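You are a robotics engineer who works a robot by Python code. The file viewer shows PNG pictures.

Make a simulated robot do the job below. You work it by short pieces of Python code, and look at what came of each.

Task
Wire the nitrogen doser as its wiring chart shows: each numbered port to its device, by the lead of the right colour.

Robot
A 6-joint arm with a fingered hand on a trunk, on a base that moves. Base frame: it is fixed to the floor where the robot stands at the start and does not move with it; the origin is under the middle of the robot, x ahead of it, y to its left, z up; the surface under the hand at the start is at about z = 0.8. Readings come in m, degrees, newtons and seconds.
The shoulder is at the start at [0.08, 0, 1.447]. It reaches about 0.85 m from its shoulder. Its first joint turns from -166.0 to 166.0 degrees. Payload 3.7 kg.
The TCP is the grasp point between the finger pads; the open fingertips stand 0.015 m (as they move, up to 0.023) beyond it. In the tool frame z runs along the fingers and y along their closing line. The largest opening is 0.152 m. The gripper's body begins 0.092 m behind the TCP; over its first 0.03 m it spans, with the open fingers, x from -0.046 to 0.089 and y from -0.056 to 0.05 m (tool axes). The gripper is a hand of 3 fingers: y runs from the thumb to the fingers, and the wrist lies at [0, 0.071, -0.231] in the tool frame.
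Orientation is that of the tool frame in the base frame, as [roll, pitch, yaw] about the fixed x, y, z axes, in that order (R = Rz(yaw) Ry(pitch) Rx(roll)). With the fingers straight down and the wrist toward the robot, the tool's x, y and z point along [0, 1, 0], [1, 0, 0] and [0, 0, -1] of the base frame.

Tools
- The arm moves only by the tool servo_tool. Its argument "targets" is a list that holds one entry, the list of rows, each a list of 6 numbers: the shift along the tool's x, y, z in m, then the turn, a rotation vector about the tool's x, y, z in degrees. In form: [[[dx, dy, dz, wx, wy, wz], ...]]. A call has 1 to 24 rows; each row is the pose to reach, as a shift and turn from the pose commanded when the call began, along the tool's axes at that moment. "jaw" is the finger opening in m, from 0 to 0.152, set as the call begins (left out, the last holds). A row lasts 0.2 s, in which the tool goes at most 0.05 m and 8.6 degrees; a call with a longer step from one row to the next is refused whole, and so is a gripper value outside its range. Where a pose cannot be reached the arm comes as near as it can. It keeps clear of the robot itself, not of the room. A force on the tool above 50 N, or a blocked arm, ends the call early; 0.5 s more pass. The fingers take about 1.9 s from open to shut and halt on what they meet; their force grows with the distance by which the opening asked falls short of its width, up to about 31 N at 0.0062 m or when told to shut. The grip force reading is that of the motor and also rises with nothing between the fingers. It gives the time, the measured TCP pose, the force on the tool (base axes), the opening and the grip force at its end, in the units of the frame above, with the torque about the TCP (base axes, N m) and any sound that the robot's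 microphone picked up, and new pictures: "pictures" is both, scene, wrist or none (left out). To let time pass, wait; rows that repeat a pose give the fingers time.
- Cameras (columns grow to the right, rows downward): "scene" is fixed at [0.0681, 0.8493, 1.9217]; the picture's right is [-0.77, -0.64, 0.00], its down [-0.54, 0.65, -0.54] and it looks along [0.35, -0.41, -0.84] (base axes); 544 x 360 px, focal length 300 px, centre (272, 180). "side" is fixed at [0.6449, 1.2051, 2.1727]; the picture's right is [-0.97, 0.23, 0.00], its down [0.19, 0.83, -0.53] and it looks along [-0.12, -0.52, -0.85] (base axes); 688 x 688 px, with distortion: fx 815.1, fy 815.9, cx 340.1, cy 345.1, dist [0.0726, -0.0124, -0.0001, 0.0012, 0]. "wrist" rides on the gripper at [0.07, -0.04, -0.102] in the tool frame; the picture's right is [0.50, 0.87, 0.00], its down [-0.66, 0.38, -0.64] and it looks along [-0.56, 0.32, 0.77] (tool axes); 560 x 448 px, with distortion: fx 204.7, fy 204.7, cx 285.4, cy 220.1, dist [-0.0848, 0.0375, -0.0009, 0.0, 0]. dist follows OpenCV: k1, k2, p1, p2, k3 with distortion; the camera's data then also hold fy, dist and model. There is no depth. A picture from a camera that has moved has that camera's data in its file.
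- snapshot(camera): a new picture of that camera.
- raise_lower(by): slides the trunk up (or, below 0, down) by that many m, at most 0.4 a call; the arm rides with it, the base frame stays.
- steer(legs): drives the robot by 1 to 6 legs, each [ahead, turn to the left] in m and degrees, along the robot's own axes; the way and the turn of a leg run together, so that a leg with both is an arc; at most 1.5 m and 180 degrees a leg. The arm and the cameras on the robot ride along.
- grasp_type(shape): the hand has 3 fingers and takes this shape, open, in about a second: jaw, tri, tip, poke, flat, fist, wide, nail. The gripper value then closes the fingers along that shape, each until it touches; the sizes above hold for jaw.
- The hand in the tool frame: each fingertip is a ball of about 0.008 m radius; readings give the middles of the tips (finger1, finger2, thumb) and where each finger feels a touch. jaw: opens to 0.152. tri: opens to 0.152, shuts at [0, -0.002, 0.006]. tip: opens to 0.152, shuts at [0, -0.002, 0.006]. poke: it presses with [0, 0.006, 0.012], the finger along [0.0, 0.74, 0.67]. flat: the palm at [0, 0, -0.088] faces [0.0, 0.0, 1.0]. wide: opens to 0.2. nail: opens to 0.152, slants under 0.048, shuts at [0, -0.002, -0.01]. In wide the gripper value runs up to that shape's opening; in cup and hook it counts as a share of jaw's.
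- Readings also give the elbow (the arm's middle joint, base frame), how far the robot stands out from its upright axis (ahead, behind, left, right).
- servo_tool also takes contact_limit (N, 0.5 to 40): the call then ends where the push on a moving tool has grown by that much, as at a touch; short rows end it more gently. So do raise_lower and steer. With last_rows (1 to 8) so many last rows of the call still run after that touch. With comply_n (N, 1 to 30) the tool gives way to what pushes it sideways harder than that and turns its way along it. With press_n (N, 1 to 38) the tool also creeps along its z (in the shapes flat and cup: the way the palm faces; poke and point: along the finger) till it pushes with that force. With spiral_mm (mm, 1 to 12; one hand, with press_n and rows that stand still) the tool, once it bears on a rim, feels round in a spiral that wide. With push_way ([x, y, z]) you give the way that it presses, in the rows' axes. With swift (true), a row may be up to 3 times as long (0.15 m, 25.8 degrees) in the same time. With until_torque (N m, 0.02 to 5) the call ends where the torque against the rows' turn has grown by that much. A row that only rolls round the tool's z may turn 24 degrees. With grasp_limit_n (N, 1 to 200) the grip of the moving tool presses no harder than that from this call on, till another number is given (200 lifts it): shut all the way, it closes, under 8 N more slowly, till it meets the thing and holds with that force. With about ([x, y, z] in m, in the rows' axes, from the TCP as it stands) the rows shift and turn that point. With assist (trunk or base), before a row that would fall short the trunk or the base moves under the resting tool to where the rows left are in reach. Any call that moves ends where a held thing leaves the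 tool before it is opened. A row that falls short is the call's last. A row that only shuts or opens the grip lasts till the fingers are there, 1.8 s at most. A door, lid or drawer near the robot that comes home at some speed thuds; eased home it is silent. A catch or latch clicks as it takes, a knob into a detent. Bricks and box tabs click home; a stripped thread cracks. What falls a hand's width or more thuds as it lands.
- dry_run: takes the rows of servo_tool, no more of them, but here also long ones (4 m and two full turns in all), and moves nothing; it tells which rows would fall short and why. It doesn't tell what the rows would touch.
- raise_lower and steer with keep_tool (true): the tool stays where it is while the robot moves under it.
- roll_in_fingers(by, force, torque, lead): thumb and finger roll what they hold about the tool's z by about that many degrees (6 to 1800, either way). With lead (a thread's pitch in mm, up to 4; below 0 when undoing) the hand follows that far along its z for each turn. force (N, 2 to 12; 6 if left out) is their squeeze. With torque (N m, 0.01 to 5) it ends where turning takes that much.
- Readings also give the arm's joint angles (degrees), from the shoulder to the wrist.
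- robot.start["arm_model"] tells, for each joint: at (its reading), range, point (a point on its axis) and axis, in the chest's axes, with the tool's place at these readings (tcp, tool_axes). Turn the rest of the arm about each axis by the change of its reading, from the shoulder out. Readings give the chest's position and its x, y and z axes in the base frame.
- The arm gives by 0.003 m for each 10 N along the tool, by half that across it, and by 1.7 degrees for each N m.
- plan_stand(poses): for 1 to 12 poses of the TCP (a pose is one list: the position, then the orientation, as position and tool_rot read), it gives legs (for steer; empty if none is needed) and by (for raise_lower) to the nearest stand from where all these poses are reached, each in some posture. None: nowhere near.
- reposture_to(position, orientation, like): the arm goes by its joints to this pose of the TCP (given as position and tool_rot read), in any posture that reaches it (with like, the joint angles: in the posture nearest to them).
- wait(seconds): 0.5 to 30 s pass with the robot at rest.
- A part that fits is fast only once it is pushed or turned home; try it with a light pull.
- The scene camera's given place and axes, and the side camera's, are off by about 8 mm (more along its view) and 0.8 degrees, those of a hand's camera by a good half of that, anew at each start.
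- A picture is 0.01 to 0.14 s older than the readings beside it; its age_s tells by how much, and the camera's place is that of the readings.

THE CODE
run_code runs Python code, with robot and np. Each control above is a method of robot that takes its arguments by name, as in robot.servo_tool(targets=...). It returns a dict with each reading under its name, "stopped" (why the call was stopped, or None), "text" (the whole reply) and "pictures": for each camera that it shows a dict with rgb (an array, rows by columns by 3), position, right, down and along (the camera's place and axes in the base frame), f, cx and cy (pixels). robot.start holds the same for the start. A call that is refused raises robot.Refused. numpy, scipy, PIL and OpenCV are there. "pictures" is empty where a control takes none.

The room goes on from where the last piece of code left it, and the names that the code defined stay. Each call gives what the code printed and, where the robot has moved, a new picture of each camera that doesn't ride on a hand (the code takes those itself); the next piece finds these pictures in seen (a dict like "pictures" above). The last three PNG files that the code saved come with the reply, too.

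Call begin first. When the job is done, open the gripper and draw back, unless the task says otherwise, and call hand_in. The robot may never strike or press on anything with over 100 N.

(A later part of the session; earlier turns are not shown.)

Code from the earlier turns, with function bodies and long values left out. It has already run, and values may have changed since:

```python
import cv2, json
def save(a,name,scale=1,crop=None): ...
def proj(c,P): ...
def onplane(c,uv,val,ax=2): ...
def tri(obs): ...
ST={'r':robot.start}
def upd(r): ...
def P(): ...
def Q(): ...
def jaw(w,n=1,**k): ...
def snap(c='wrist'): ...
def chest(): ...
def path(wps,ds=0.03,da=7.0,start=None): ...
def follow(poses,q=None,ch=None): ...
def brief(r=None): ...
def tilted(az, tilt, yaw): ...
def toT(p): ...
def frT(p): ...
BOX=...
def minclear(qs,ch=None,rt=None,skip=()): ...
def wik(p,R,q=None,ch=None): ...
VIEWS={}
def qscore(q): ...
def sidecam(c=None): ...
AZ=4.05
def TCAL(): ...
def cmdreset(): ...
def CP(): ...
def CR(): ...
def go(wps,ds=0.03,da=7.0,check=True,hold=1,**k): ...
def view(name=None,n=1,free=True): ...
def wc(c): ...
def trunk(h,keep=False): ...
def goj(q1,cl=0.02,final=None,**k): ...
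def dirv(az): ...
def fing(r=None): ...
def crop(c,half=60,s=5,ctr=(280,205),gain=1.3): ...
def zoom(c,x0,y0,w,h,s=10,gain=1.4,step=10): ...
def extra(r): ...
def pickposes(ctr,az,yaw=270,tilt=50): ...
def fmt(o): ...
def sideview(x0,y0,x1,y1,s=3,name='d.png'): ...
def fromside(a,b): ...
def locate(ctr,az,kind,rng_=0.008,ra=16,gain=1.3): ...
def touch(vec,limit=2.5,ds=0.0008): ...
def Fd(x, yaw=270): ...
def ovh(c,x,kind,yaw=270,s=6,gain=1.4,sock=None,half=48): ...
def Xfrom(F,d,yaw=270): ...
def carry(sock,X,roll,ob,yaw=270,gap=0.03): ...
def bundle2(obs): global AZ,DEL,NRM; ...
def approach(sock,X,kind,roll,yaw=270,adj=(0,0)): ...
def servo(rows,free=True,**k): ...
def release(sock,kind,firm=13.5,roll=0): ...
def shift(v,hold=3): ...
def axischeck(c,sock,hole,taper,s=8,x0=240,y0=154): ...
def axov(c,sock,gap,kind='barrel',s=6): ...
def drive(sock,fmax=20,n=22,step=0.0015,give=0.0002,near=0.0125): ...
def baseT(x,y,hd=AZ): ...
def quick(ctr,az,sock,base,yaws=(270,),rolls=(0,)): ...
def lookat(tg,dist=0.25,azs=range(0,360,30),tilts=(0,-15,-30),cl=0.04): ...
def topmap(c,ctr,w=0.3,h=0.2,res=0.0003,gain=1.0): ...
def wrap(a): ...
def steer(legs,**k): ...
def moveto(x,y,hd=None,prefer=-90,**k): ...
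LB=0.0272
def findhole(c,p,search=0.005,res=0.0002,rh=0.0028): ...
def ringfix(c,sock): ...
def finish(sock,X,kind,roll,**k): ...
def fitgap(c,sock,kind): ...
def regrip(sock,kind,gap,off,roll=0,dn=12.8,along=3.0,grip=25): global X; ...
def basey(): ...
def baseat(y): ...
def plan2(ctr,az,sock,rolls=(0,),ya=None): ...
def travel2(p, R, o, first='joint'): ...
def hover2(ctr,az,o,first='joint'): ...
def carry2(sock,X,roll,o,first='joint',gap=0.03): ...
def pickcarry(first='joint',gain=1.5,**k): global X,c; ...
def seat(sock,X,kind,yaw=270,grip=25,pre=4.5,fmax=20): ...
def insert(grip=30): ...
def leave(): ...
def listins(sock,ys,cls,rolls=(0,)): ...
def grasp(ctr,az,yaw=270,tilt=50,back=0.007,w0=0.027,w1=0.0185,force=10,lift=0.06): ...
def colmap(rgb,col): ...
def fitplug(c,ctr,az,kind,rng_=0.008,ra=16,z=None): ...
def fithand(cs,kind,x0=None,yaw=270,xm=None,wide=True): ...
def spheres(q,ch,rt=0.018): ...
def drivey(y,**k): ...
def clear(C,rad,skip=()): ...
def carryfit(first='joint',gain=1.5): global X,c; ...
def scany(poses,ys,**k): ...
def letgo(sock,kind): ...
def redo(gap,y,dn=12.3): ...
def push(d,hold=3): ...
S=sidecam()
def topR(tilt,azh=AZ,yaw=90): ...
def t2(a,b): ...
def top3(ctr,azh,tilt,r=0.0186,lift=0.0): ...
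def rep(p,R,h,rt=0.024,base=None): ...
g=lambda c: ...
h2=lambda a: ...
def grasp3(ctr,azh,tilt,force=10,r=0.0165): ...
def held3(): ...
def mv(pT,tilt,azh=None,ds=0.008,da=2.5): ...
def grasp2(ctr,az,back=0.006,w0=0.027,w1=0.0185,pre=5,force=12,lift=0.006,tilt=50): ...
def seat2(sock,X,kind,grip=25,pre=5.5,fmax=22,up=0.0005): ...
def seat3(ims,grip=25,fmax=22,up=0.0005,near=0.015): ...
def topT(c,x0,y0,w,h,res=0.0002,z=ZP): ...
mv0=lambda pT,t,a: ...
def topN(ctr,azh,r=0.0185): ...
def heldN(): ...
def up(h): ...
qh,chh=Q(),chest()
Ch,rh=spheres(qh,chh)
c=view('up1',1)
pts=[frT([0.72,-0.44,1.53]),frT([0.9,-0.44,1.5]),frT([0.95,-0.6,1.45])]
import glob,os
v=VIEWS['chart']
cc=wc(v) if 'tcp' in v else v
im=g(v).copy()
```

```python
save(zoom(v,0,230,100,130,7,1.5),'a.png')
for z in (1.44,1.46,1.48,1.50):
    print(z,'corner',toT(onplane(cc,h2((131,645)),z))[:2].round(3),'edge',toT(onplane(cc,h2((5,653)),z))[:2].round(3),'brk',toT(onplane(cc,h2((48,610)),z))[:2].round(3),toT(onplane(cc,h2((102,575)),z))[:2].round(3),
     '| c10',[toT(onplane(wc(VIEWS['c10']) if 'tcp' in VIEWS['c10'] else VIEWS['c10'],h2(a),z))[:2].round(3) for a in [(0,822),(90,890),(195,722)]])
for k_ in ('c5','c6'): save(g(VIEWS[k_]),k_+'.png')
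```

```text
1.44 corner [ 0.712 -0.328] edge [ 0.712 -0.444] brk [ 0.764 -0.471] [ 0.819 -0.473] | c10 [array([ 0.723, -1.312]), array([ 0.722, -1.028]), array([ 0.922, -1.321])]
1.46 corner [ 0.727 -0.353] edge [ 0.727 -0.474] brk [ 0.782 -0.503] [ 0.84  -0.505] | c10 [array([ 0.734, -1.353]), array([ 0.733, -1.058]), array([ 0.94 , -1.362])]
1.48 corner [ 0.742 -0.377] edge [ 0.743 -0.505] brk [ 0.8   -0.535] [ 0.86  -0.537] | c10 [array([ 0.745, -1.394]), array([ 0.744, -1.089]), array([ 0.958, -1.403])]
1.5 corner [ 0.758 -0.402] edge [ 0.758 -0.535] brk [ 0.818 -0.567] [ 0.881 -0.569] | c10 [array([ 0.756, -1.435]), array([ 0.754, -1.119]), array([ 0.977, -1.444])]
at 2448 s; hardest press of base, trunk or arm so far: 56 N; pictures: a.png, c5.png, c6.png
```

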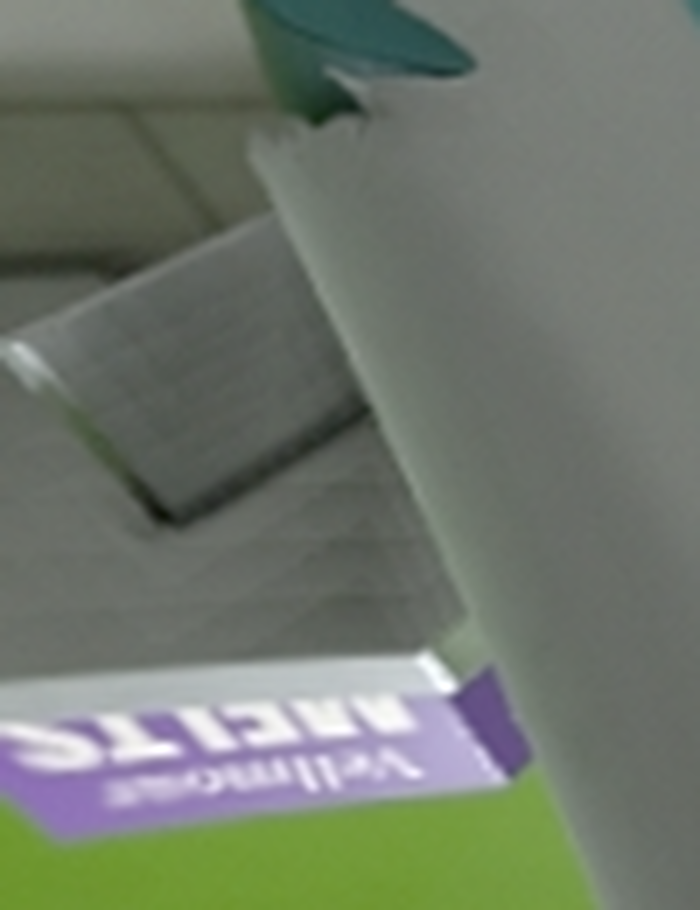

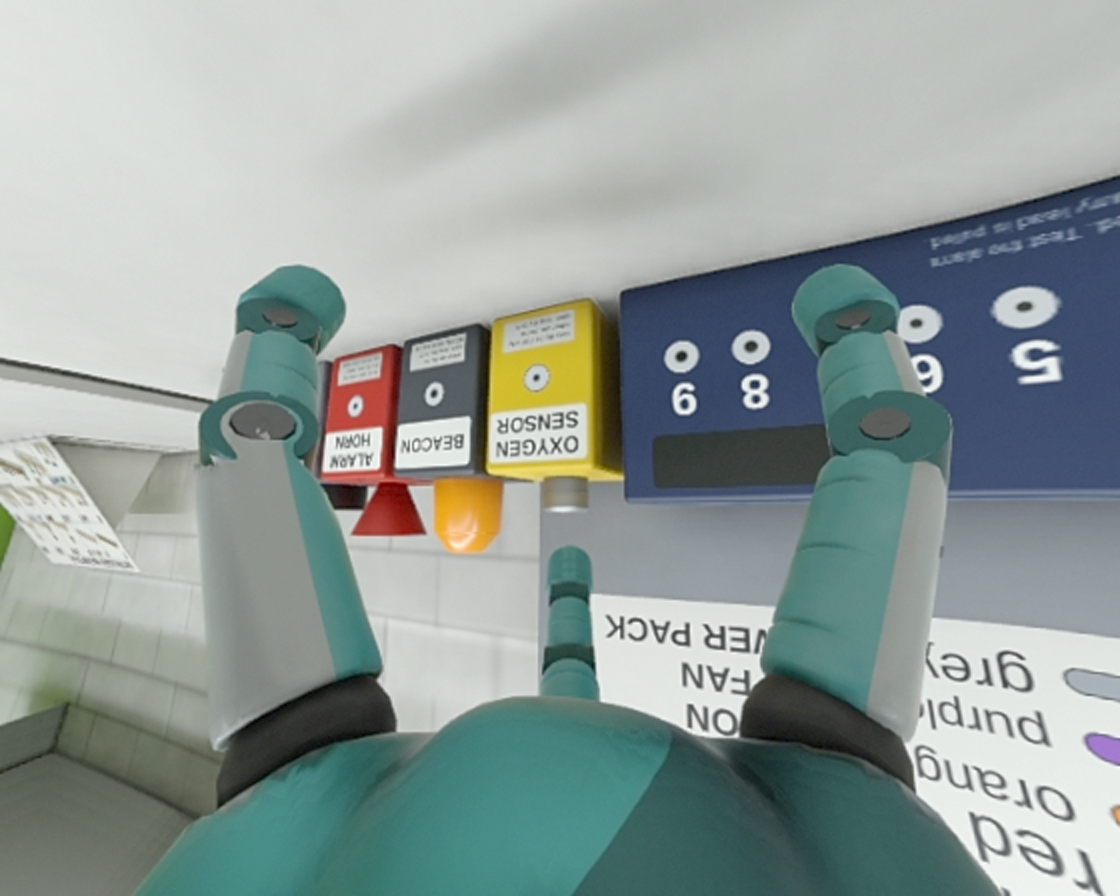

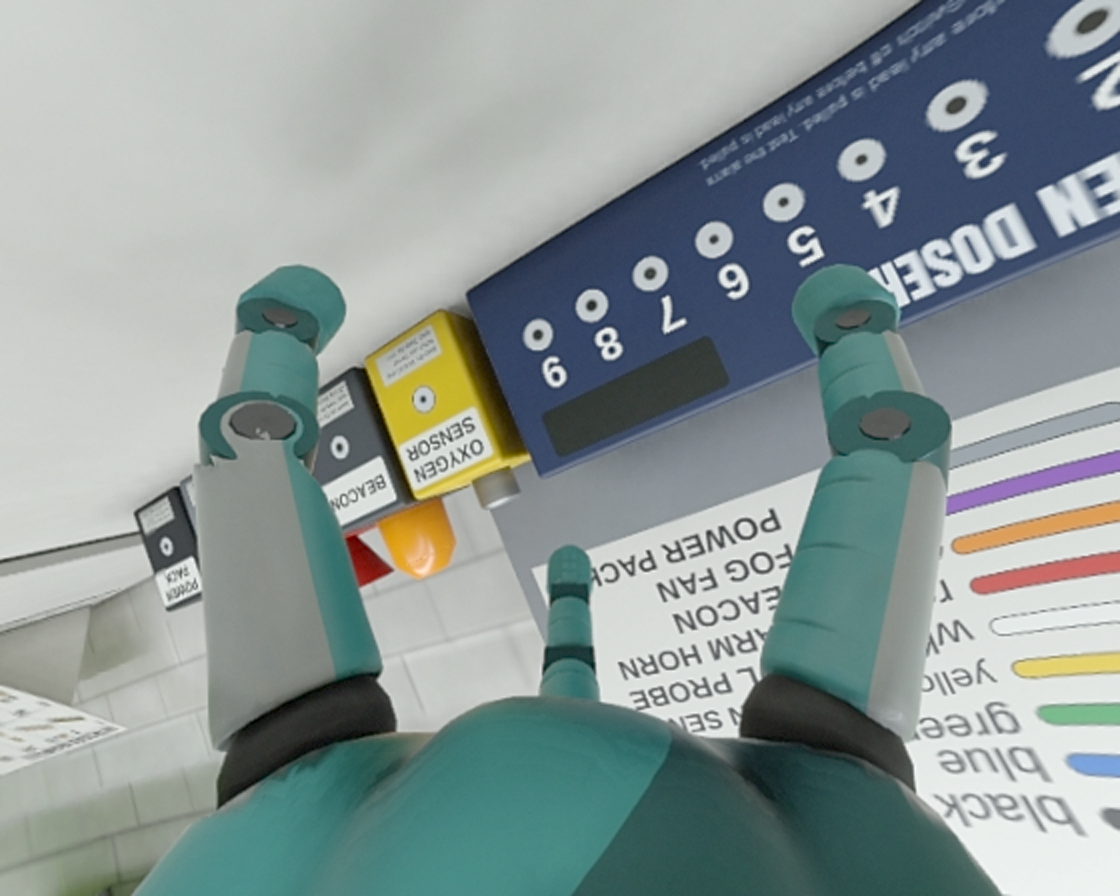

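```python
BOX['shelf']=([0.735,-1.6,1.47],[0.97,-0.365,1.85]);BOX['bracket']=([0.78,-0.56,1.40],[0.97,-0.51,1.48])
ch=list(chest());ch[2]=1.47;st=(CP()+[0,0,1.47-chest()[2]],CR())
print(minclear(Q(),ch,0.055))
W=[(frT([0.84,-0.30,1.30]),tilted(18,55,270)),(frT([0.85,-0.21,1.33]),tilted(24,50,270)),(frT([0.86,-0.19,1.42]),tilted(26,52,270)),(frT([0.86,-0.17,1.50]),tilted(30,56,270)),(frT([0.85,-0.15,1.66]),tilted(38,64,270))]
s0=st;q=Q()
for w in W:
    qs,es=follow(path([w],0.01,3,start=s0),q,ch);q=qs[-1];s0=w
    cl={k_:round(min(clear(*spheres(x,ch,0.055))[k_] for x in qs),3) for k_ in ('shelf','chart','wall')}
    print(es.max().round(4),q.round(),round(qscore(qs)),cl)
```

```text
(-0.0102, 'bracket')
0.0 [ 14.  30. 111.  35. -51. 159.] 13 {'shelf': np.float64(0.054), 'chart': np.float64(0.171), 'wall': np.float64(0.082)}
0.0 [  4.  38. 110.  26. -60. 166.] 6 {'shelf': np.float64(0.04), 'chart': np.float64(0.084), 'wall': np.float64(0.069)}
0.0 [  2.  50. 107.  25. -67. 171.] 1 {'shelf': np.float64(0.053), 'chart': np.float64(0.075), 'wall': np.float64(0.061)}
0.0026 [  2.  60. 104.  28. -70. 172.] 0 {'shelf': np.float64(0.066), 'chart': np.float64(0.09), 'wall': np.float64(0.062)}
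0.0128 [  4.  80.  91.  38. -69. 172.] 0 {'shelf': np.float64(0.061), 'chart': np.float64(0.149), 'wall': np.float64(0.066)}
at 2448 s; hardest press of base, trunk or arm so far: 56 N; pictures: none, as the robot has not moved
```

```python
def evalW(W,st,q,ch):
    s0=st;ok=True
    for w in W:
        qs,es=follow(path([w],0.01,3,start=s0),q,ch);q=qs[-1];s0=w
        cs=[clear(*spheres(x,ch,0.055)) for x in qs]
        cl={k_:round(float(min(c_[k_] for c_ in cs)),3) for k_ in cs[0]};cl={k_:v_ for k_,v_ in cl.items() if v_<0.1}
        print(es.max().round(4),q.round(),round(qscore(qs)),cl);ok&=es.max()<1e-3
    return ok,q
for yw in (250,290):
    print(yw)
    WA=[(frT([0.85,-0.30,1.2]),tilted(14,55,(270+yw)/2)),(frT([0.86,-0.20,1.22]),tilted(14,50,yw))]
    ok,q=evalW(WA,(CP(),CR()),Q(),chest())
    WB=[(frT([0.86,-0.19,1.42]),tilted(15,52,yw)),(frT([0.86,-0.18,1.50]),tilted(16,56,yw)),(frT([0.85,-0.18,1.66]),tilted(18,64,yw))]
    evalW(WB,(WA[-1][0]+[0,0,ch[2]-chest()[2]],WA[-1][1]),q,ch);print('plug dir',tilted(18,64,yw)[:,0].round(2))
```

```text
250
0.0323 [ 10.  30. 111.  17. -48. 172.] 0 {'wall': 0.07, 'bracket': 0.092}
0.1611 [ -6.  39. 109. -12. -61. 172.] 0 {'wall': 0.057}
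0.1596 [ -7.  51. 110. -11. -71. 172.] 0 {'wall': 0.058, 'shelf': 0.055}
0.1481 [ -8.  61. 108. -10. -75. 172.] 0 {'wall': 0.059, 'shelf': 0.062}
0.1452 [ -7.  81.  98.  -7. -77. 172.] 0 {'wall': 0.062, 'shelf': 0.062}
plug dir [ 0.15 -0.94 -0.31]
290
0.0 [ 14.  31. 109.  37. -52. 149.] 23 {'wall': 0.073, 'bracket': 0.09}
0.0 [  1.  38. 108.  26. -60. 151.] 21 {'chart': 0.083, 'wall': 0.063}
0.0 [ -0.  50. 109.  24. -70. 156.] 16 {'chart': 0.078, 'wall': 0.063, 'shelf': 0.083}
0.0 [ -1.  60. 107.  23. -73. 158.] 14 {'chart': 0.09, 'wall': 0.065, 'shelf': 0.087}
0.0 [  0.  79.  97.  26. -75. 160.] 12 {'wall': 0.069, 'shelf': 0.093}
plug dir [ 0.43 -0.85  0.31]
at 2448 s; hardest press of base, trunk or arm so far: 56 N; pictures: none, as the robot has not moved
```

```python
yw=290;W0=ST['r']['gripper_width']
go(WA,ds=0.006,da=2);heldN();fing()
while chest()[2]<1.465:
    r=upd(robot.raise_lower(by=float(min(0.05,1.47-chest()[2])),contact_limit=4));cmdreset();heldN()
    if r['stopped']: raise RuntimeError(r['stopped'])
for w in WB:
    r=go([w],ds=0.005,da=2,contact_limit=4);print(toT(P()).round(3),end=' ');fing();heldN()
    if r['stopped']: raise RuntimeError(r['stopped'])
upd(robot.wait(seconds=3))
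c=view(None,1);save(g(c),'a.png')
```

```text
>> ['hardest press of base, trunk or arm so far: 56 N', 'stops so far: 1']
  >> ['hardest press of base, trunk or arm so far: 56 N', 'stops so far: 1']
w 0.0164 gf 8.5 r [13.9 14.1 16.7] z [-11.3 -11.2 -11. ] F [0.1, -0.1, -0.8] {'touch': [[0.01, 0.0015, -0.0107], [-0.0107, 0.0004, -0.0105], [-0.0003, -0.0111, -0.0104]]}
  >> ['hardest press of base, trunk or arm so far: 56 N', 'stops so far: 1']
[ 0.861 -0.191  1.42 ] w 0.0162 gf 8.7 r [13.9 14.1 16.7] z [-11.3 -11.2 -11. ] F [-0.6, -0.5, -0.8] {'touch': [[0.0094, 0.0024, -0.0116], [-0.0116, 0.001, -0.0111], [-0.0013, -0.011, -0.0114]]}
  >> ['hardest press of base, trunk or arm so far: 56 N', 'stops so far: 1']
[ 0.858 -0.179  1.5  ] w 0.0162 gf 10.5 r [13.9 14.1 16.7] z [-11.3 -11.2 -11. ] F [-0.3, 0.0, -0.4] {'touch': [[0.0092, 0.0023, -0.0122], [-0.0109, 0.0006, -0.0117], [-0.0009, -0.0112, -0.0106]]}
  >> ['hardest press of base, trunk or arm so far: 56 N', 'stops so far: 1']
  >> ['hardest press of base, trunk or arm so far: 56 N', 'stops so far: 1']
[ 0.85  -0.18   1.659] w 0.0161 gf 9.5 r [13.9 14.1 16.7] z [-11.3 -11.2 -11. ] F [-0.4, 0.9, 0.1] {'touch': [[0.0084, 0.0017, -0.0117], [-0.0112, 0.001, -0.011], [-0.0012, -0.0106, -0.0108]]}
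  >> ['hardest press of base, trunk or arm so far: 56 N', 'stops so far: 1']
at 2486 s; hardest press of base, trunk or arm so far: 56 N; pictures: scene, side, a.png
```

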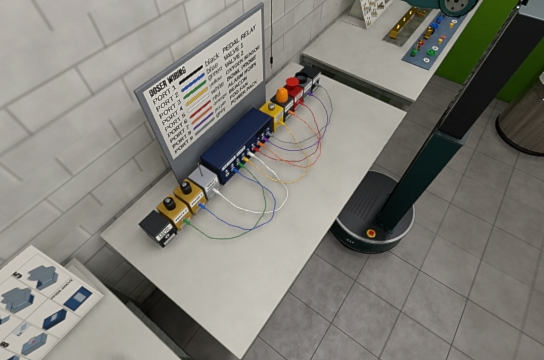

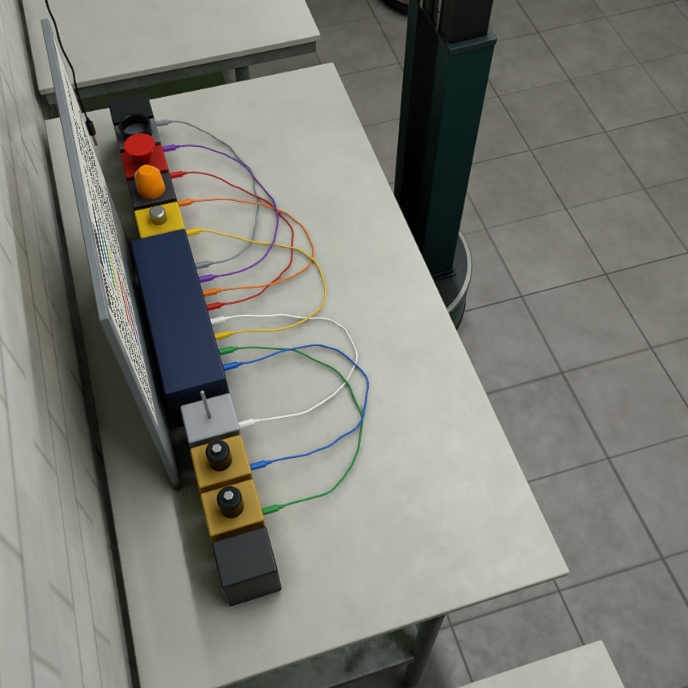

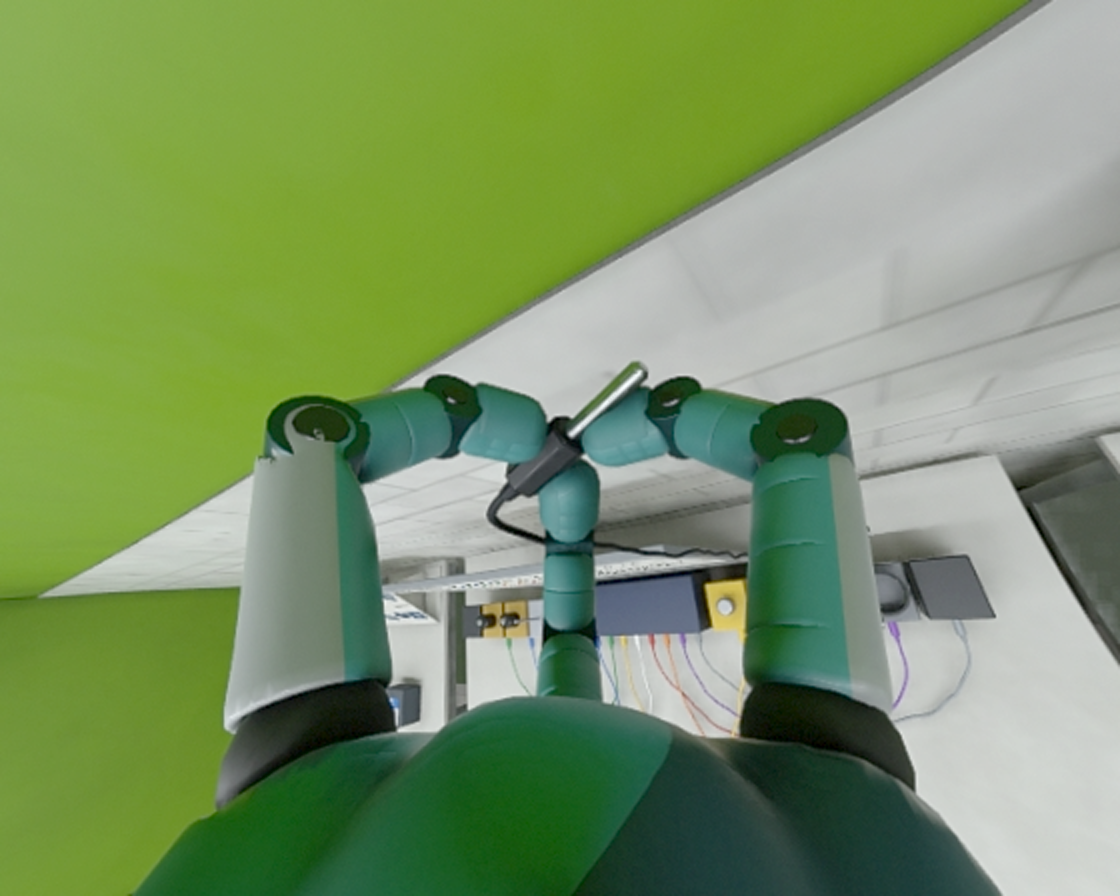

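```python
_extra=extra
def extra(r): return [l for l in _extra(r) if not l.startswith(('hardest press of base, trunk or arm so far: 56','stops so far: 1'))]
pp,e=tri([(S,(91,128)),(seen['scene'],(271.5,62))]);print(toT(pp),e)
print('bin',toT(onplane(S,(432,16),0)).round(2),toT(onplane(seen['scene'],(520,155),0)).round(2))
if pp[2]>1.03:
    steer([[-0.2,0]]);heldN();steer([[-0.2,0]]);heldN();fing();print(toT(P()),toT([*chest()[:2],0]))
```

```text
[ 0.8284 -0.1281  1.0599] [2.41, 1.01]
bin [-0.53 -1.6   0.  ] [-0.63 -1.51  0.  ]
w 0.0162 gf 10.1 r [13.9 14.1 16.7] z [-11.3 -11.2 -11. ] F [0.5, 0.4, -0.9] {'touch': [[0.0091, 0.0017, -0.0109], [-0.0106, 0.0007, -0.0118], [-0.0001, -0.0108, -0.0115]]}
[ 0.4466 -0.1885  1.659 ] [-0.2495 -0.2775  0.    ]
at 2491 s; hardest press of base, trunk or arm so far: 56 N; pictures: scene, side
```

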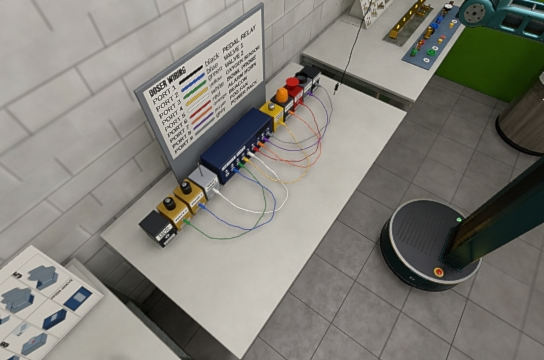

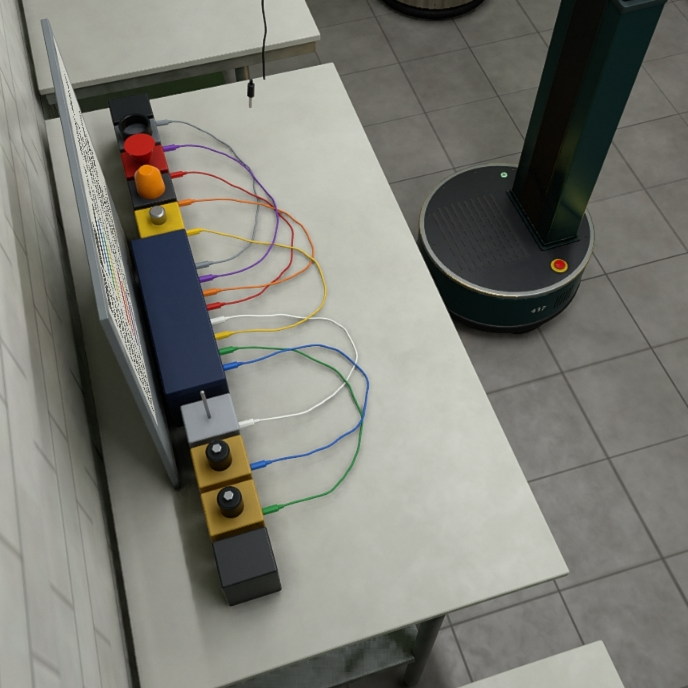

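```python
upd(robot.wait(seconds=3))
ch=list(chest());ch[2]=1.36;st=(CP()+[0,0,1.36-chest()[2]],CR())
W=[(frT([0.42,0.08,1.49]),tilted(44,58,290)),(frT([0.42,0.05,1.43]),tilted(42,54,290)),(frT([0.42,-0.04,1.32]),tilted(34,45,288)),(frT([0.41,-0.19,1.12]),tilted(22,28,280)),(frT([0.42,-0.35,0.92]),tilted(10,5,270))]
ok,q=evalW(W,st,Q(),ch)
if ok:
    trunk(1.36);heldN();go(W[:1],ds=0.01,da=2);heldN();upd(robot.wait(seconds=3))
    go(W[1:3],ds=0.006,da=2);heldN();save(snap('side')['rgb'],'a.png')
    go(W[3:],ds=0.01,da=2.5);heldN();fing()
```

```text
0.0 [-22.  78.  81.  32. -66. 152.] 12 {}
0.0 [-20.  70.  90.  31. -70. 154.] 18 {}
0.0 [-13.  57. 102.  27. -78. 158.] 14 {}
0.0 [ -1.  36. 105.  21. -77. 161.] 11 {}
0.0 [ 11.  39.  65.  13. -60. 163.] 9 {}
w 0.0157 gf 9.8 r [13.9 14.1 16.7] z [-11.3 -11.2 -11. ] F [0.0, -0.5, 0.5] {'touch': [[0.009, 0.0025, -0.0111], [-0.0109, 0.0007, -0.0107], [-0.0015, -0.0118, -0.0112]]}
at 2533 s; hardest press of base, trunk or arm so far: 56 N; pictures: scene, side, a.png
```

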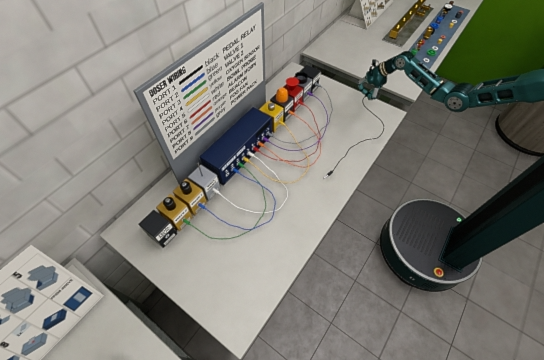

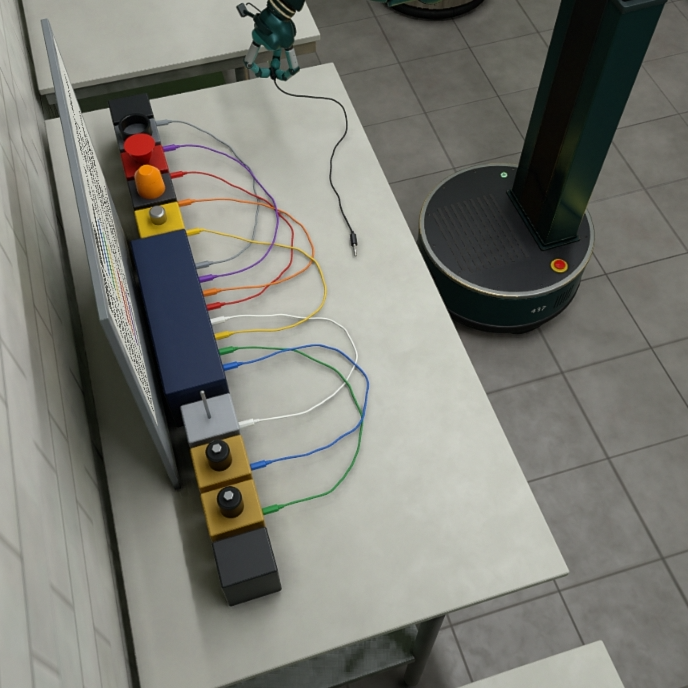

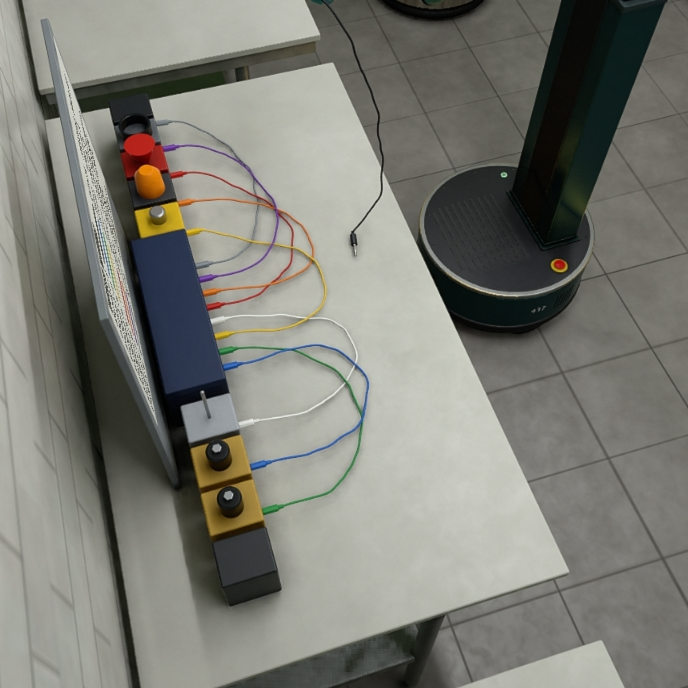

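```python
upd(robot.raise_lower(by=-0.16,keep_tool=True));cmdreset();heldN()
R=tilted(12,0,270)
go([(frT([0.43,-0.385,0.85]),R),(frT([0.43,-0.39,0.812]),R)],ds=0.005,da=2);heldN()
a=touch([0,0,-0.017],2.0);print(a,P());fing()
jaw(0.034,6,free=False);fing()
go([(CP()+[0,0,0.09],CR())],ds=0.008,free=False);cmdreset();c=view(None,2);save(crop(c,100,3),'t.png')
trunk(1.42);r=upd(robot.grasp_type(shape='tip'));cmdreset();jaw(0.03,6,grasp_limit_n=10);fing();brief()
```

```text
True [ 0.4545 -0.3593  0.7975]
w 0.0164 gf 10.3 r [13.9 14.1 16.7] z [-11.3 -11.2 -11. ] F [0.0, -0.6, -0.2] {'touch': [[0.0098, 0.0016, -0.0116], [-0.0112, 0.0016, -0.0112], [-0.0009, -0.0119, -0.0111]]}
w 0.0316 gf 0.0 r [23.5 22.8 23.8] z [-11.1 -10.5 -10.5] F [-0.04, 0.0, 1.23] {'touch': [[0.02, 0.0109, -0.0025], None, [0.0, -0.0246, -0.0032]]}
w 0.0306 gf 0.1 r [22.8 22.6 24.1] z [5.4 6.5 6.3] F [0.02, -0.04, -0.15] {}
p [0.4569, -0.3591, 1.1078] rot [179.7, 0.3, -78.2] F [0.1, 0.3, 0.8] w 0.0306 gf 0.1 q [15.0, 54.0, 64.0, 14.0, -81.0, 161.0] ch [-0.227, -0.294, 1.42, 5.555] stop None
at 2560 s; hardest press of base, trunk or arm so far: 56 N; pictures: scene, side, t.png
```

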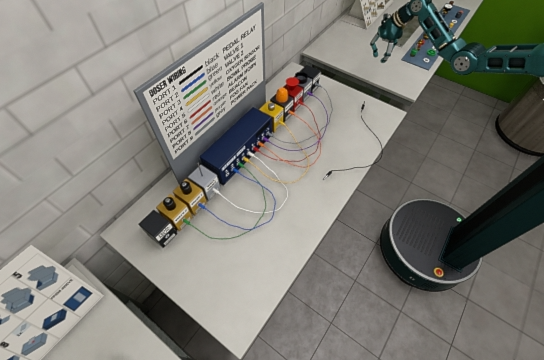

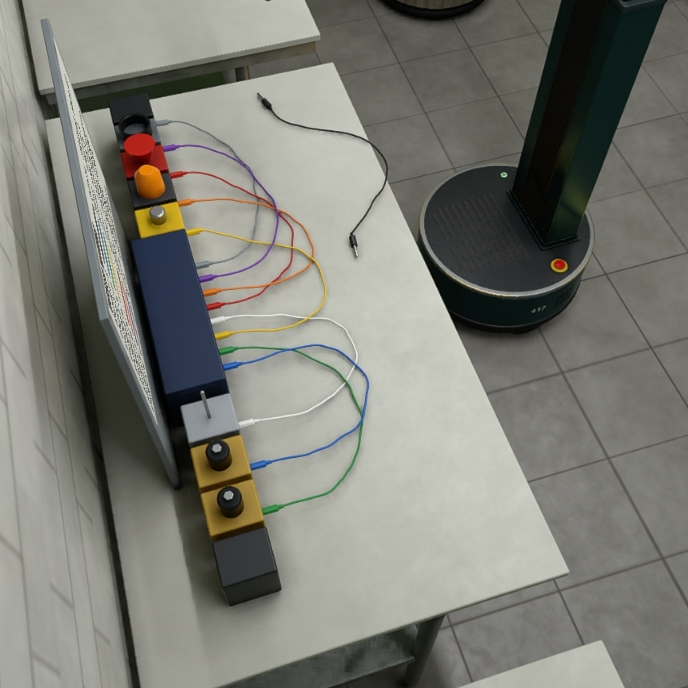

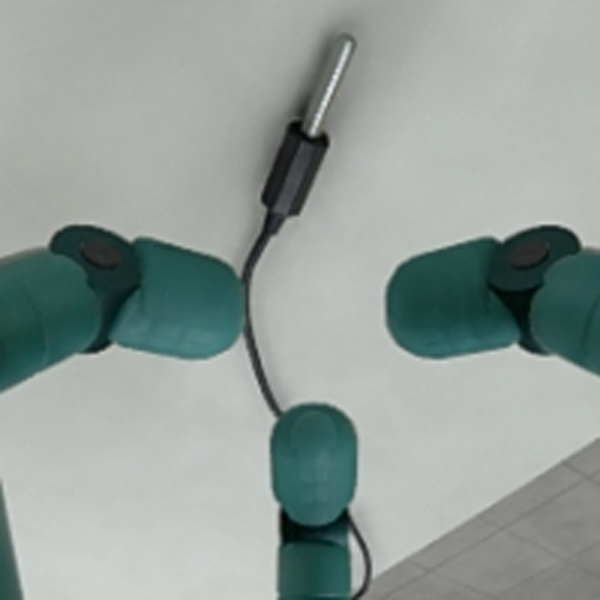

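```python
trunk(1.45);goj(np.array([55,15,110,12,-85,160.]),0.04)
d=(0-toT([*chest()[:2],0])[0])/toT(dirv(chest()[3]))[0];steer([[d,0]]);steer([[0,wrap(AZ+90-chest()[3])]])
if abs(wrap(AZ+90-chest()[3]))>0.7: steer([[0,wrap(AZ+90-chest()[3])]])
print(toT([*chest()[:2],0]),chest())
COL='black';kind='big';sock='1';ST['sv']=(0,0,1)
sideview(325,205,385,275,10);ST['sv']=(0,0,1)
ctr,az=fromside((353.2,239.8),(355.3,256.5)); print(toT(ctr),az)
roll,oa,ob=plan2(ctr,az,sock)
for o in scany(pickposes(ctr,az),[basey(),-0.35,-0.2,-0.1]): print(round(o['y'],2),fmt(o))
L=listins(sock,[0.0,0.05,0.1,0.15,0.4,0.43,0.46],1)
```

```text
[ 0.0003 -0.2721  0.    ] (0.0195, -0.2714, 1.4496, np.float64(94.72652809970033))
[0.3646 0.0773 0.8065] 81.74903842310565
26 roll 0 | y=-0.27 h=1.350 m=39 cl=0.054 q=[89, 2, 90, 89, -76, 92] | y=0.09 h=1.200 m=16 cl=0.062 q=[64, 28, 89, 134, 39, 40] | turn 92
26 roll 0 | y=-0.15 h=1.200 m=18 cl=0.046 q=[111, 10, 114, 94, -97, 124] | y=0.09 h=1.200 m=16 cl=0.062 q=[64, 28, 89, 134, 39, 40] | turn 115
-0.27 h=1.350 m=39 cl=0.054 q=[89, 2, 90, 89, -76, 92]
-0.35 h=1.300 m=48 cl=0.054 q=[75, 4, 99, 83, -63, 104]
-0.2 h=1.350 m=26 cl=0.054 q=[102, 3, 89, 90, -89, 92]
0 roll 0 y=0.00 h=1.150 m=8 cl=0.057 q=[54, 39, 81, 126, 47, 45]
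1 roll 0 y=0.05 h=1.200 m=15 cl=0.062 q=[59, 31, 84, 127, 40, 47]
2 roll 0 y=0.10 h=1.200 m=15 cl=0.062 q=[65, 27, 91, 136, 39, 38]
3 roll 0 y=0.15 h=1.200 m=12 cl=0.062 q=[71, 24, 96, 146, 37, 29]
4 roll 0 y=0.40 h=1.200 m=11 cl=0.062 q=[106, 23, 97, 28, -36, 156]
5 roll 0 y=0.43 h=1.200 m=12 cl=0.055 q=[110, 25, 95, 34, -37, 151]
at 2571 s; hardest press of base, trunk or arm so far: 56 N; pictures: scene, side, d.png
```

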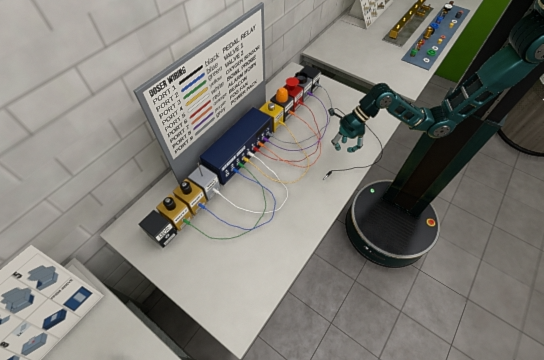

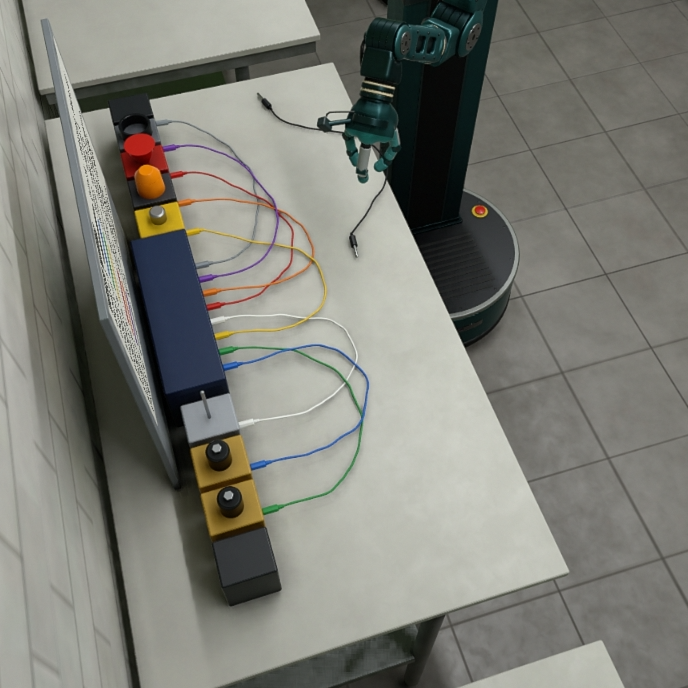

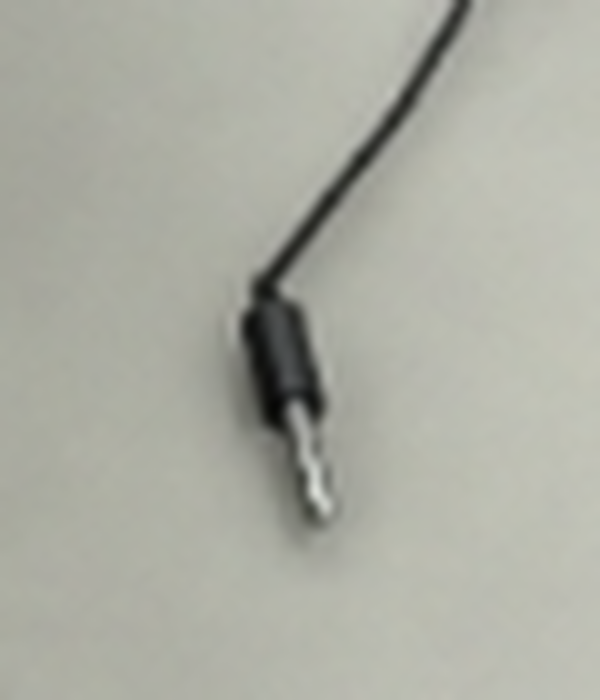

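```python
ob=L[2];hover2(ctr,az,oa); ctr,az=locate(ctr,az,kind,0.01,16,gain=1.6)
```

```text
plug [0.3594 0.1069 0.8065] 87.4 score 1.35 moved [1.2 4.  0. ]
at 2576 s; hardest press of base, trunk or arm so far: 56 N; pictures: scene, side, t.png
```

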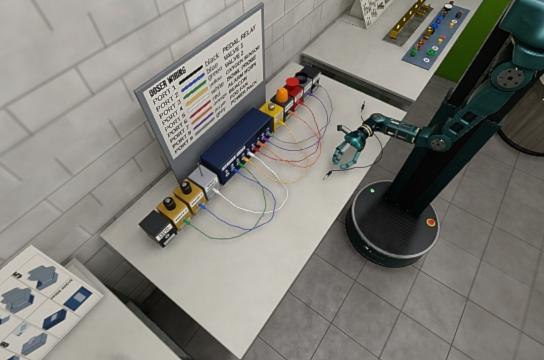

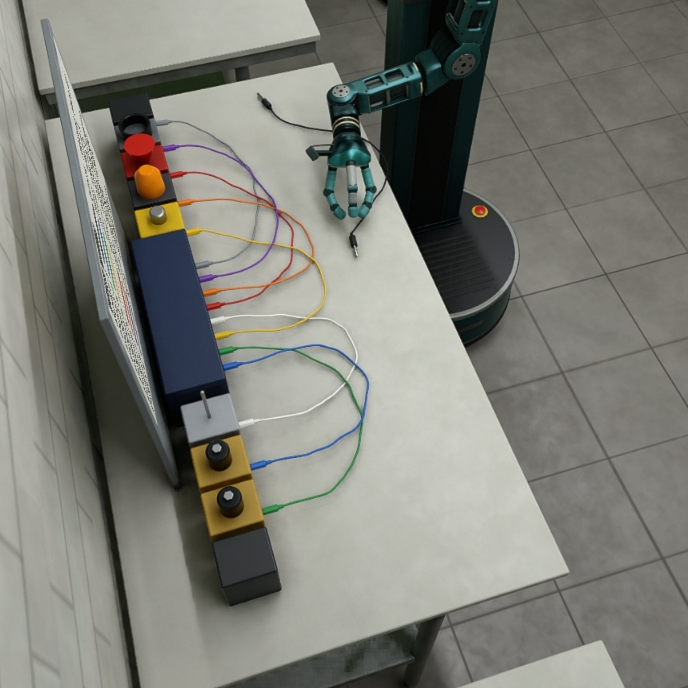

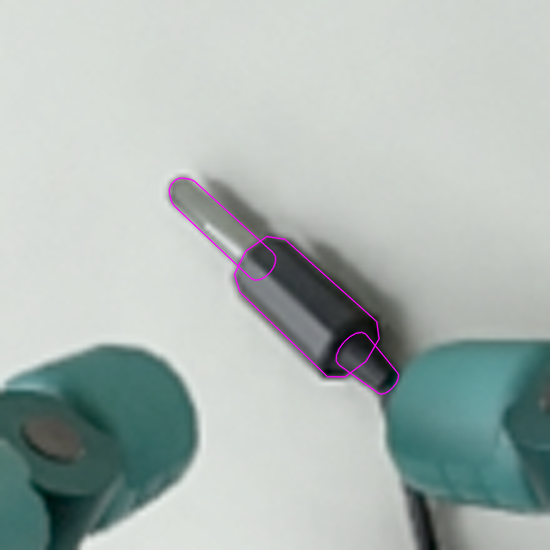

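```python
c0,c1=grasp2(ctr,az,back=0.006,pre=3.2,force=10)
go([(CP()+[0,0,0.05],CR())],ds=0.008);c2=view('inhand',2);fing();upd(robot.wait(seconds=4));c3=view('inhand',2);fing()
X=fithand([c3],kind,[0,2.5,14,46,2.5]);save(np.hstack([ovh(k_,X,kind,gain=1.4,s=4,half=62) for k_ in (c0,c2,c3)]),'t.png')
```

```text
w 0.0179 gf 0.1 r [17.1 17.  17.7] z [5.4 6.4 5.9] F [0.31, 0.52, 5.07] {'touch': [[0.0173, 0.015, 0.0107], [-0.0166, 0.015, 0.0111], None]}
w 0.0168 gf 10.1 r [14.4 15.2  6.4] z [5.5 5.9 1.8] F [-0.23, -0.11, 2.87] {'touch': [[0.0073, 0.0082, 0.0052], [-0.0079, 0.0075, 0.0063], None]}
w 0.0166 gf 10.0 r [14.4 15.2  6.4] z [5.5 5.9 1.8] F [-0.79, -0.26, 1.74] {'touch': [[0.0078, 0.0083, 0.0047], [-0.0079, 0.0073, 0.0054], None]}
touches True 0.8204 True 0.8196 [np.float64(0.7), np.float64(1.8), np.float64(3.0), np.float64(5.1)] 0.8179 nominal 0.8186 asked 0.007
w 0.0166 gf 10.2 r [14.4 15.2  6.4] z [5.5 5.9 1.8] F [-0.35, -0.34, -0.51] {'touch': [[0.0068, 0.0063, 0.0054], [-0.0065, 0.0064, 0.0061], None]}
w 0.0166 gf 9.9 r [14.4 15.2  6.4] z [5.5 5.9 1.8] F [-0.5, 0.13, 0.01] {'touch': [[0.007, 0.0069, 0.0055], [-0.0069, 0.0068, 0.0052], None]}
w 0.0166 gf 10.1 r [14.4 15.2  6.4] z [5.5 5.9 1.8] F [-0.06, 0.11, 0.1] {'touch': [[0.0064, 0.0068, 0.005], [-0.006, 0.0063, 0.0049], None]}
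inhand lat,along,down,tilt,yaw [-0.3 -1.5 13.4 44.1  1.5] score 0.86 xm 0.1
at 2601 s; hardest press of base, trunk or arm so far: 56 N; pictures: scene, side, t.png
```

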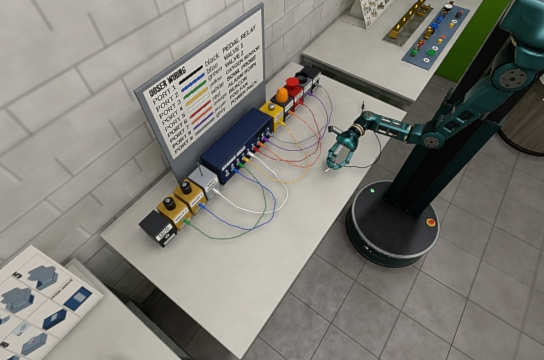

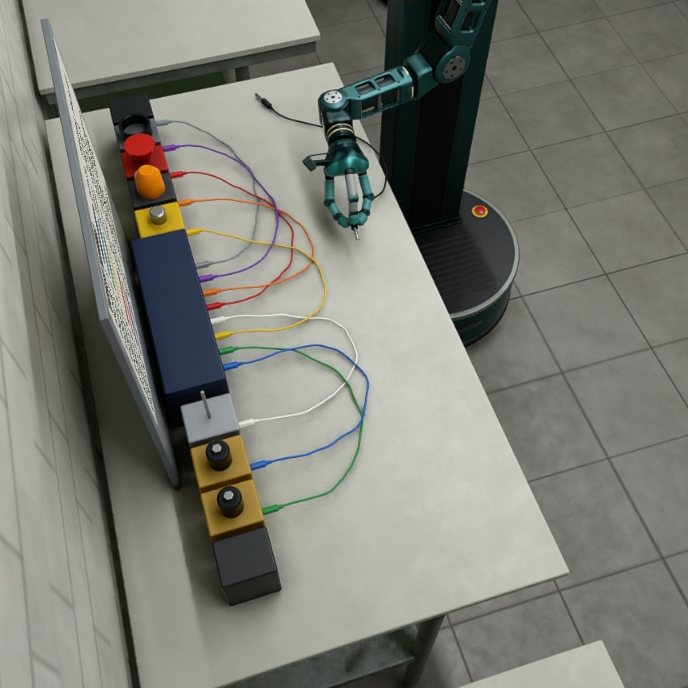

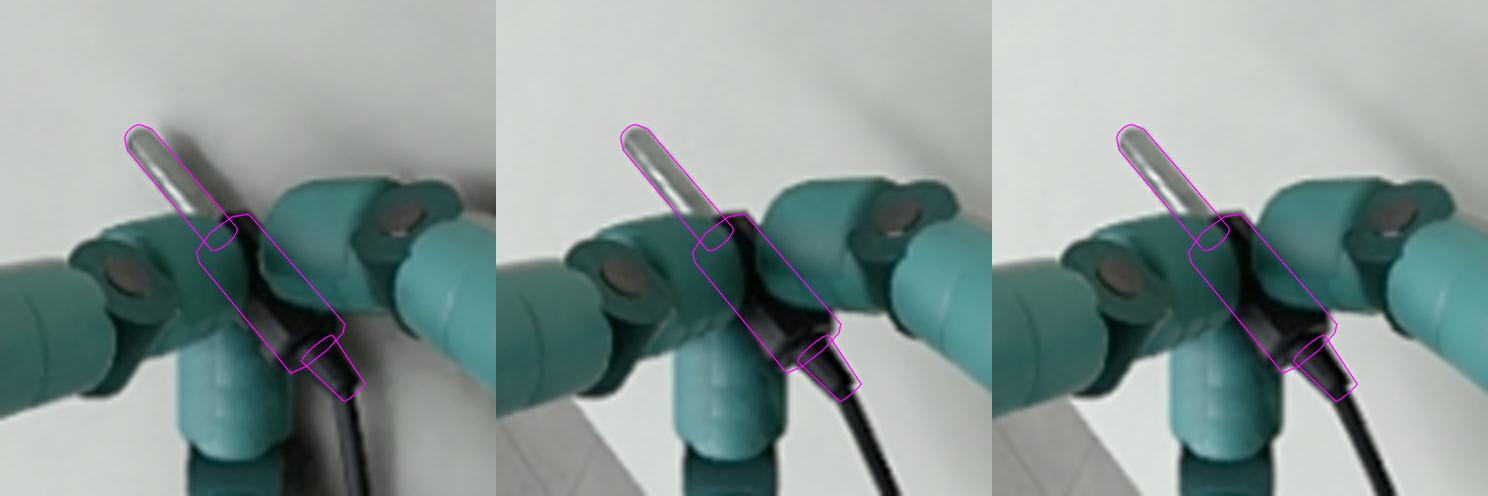

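```python
def tailtip(c,X):
    F,d=Fd(X);cc=TCAL();return np.array(proj(cc,F+d*0.03)).ravel().round(1),np.array(proj(cc,F-d*(LB+0.01))).ravel().round(1)
ct,azt,s=fitplug(wc(c0),ctr,az,kind,0.003,8);print(ct-ctr,azt,az,s)
Rt=c0['R'];dt=Rt.T@dirv(azt);Ft=Rt.T@(ct+LB/2*dirv(azt)-c0['tcp']);Xt=Xfrom(Ft,dt);print('table-based',np.round(Xt,1),tailtip(c0,Xt),'fit',tailtip(c0,X))
save(np.hstack([ovh(c0,Xt,kind,gain=1.4,s=6,half=60),ovh(c0,X,kind,gain=1.4,s=6,half=60)]),'t.png')
sd_=snap('side');F,d=Fd(X);im=zoom(sd_,335,205,45,50,16,1.0)
for Xk,col in ((X,(255,0,255)),(Xt,(0,255,255))):
    F,d=Fd(Xk)
    for t in (0,0.015,0.03):
        u=np.array(proj(sidecam(),CP()+CR()@(F+d*t))).ravel();cv2.circle(im,(int((u[0]-335+.5)*16),int((u[1]-205+.5)*16)),4,col,-1)
save(im,'a.png')
```

```text
[0.003 0.    0.   ] 93.6662942590817 87.40900061200747 0.46938141474973183
table-based [ 3.5 -0.1 10.7 50.  -6.4] (array([258.2, 174. ]), array([314.4, 231.4])) fit (array([258.4, 172.1]), array([314.1, 237.6]))
at 2601 s; hardest press of base, trunk or arm so far: 56 N; pictures: t.png, a.png
```

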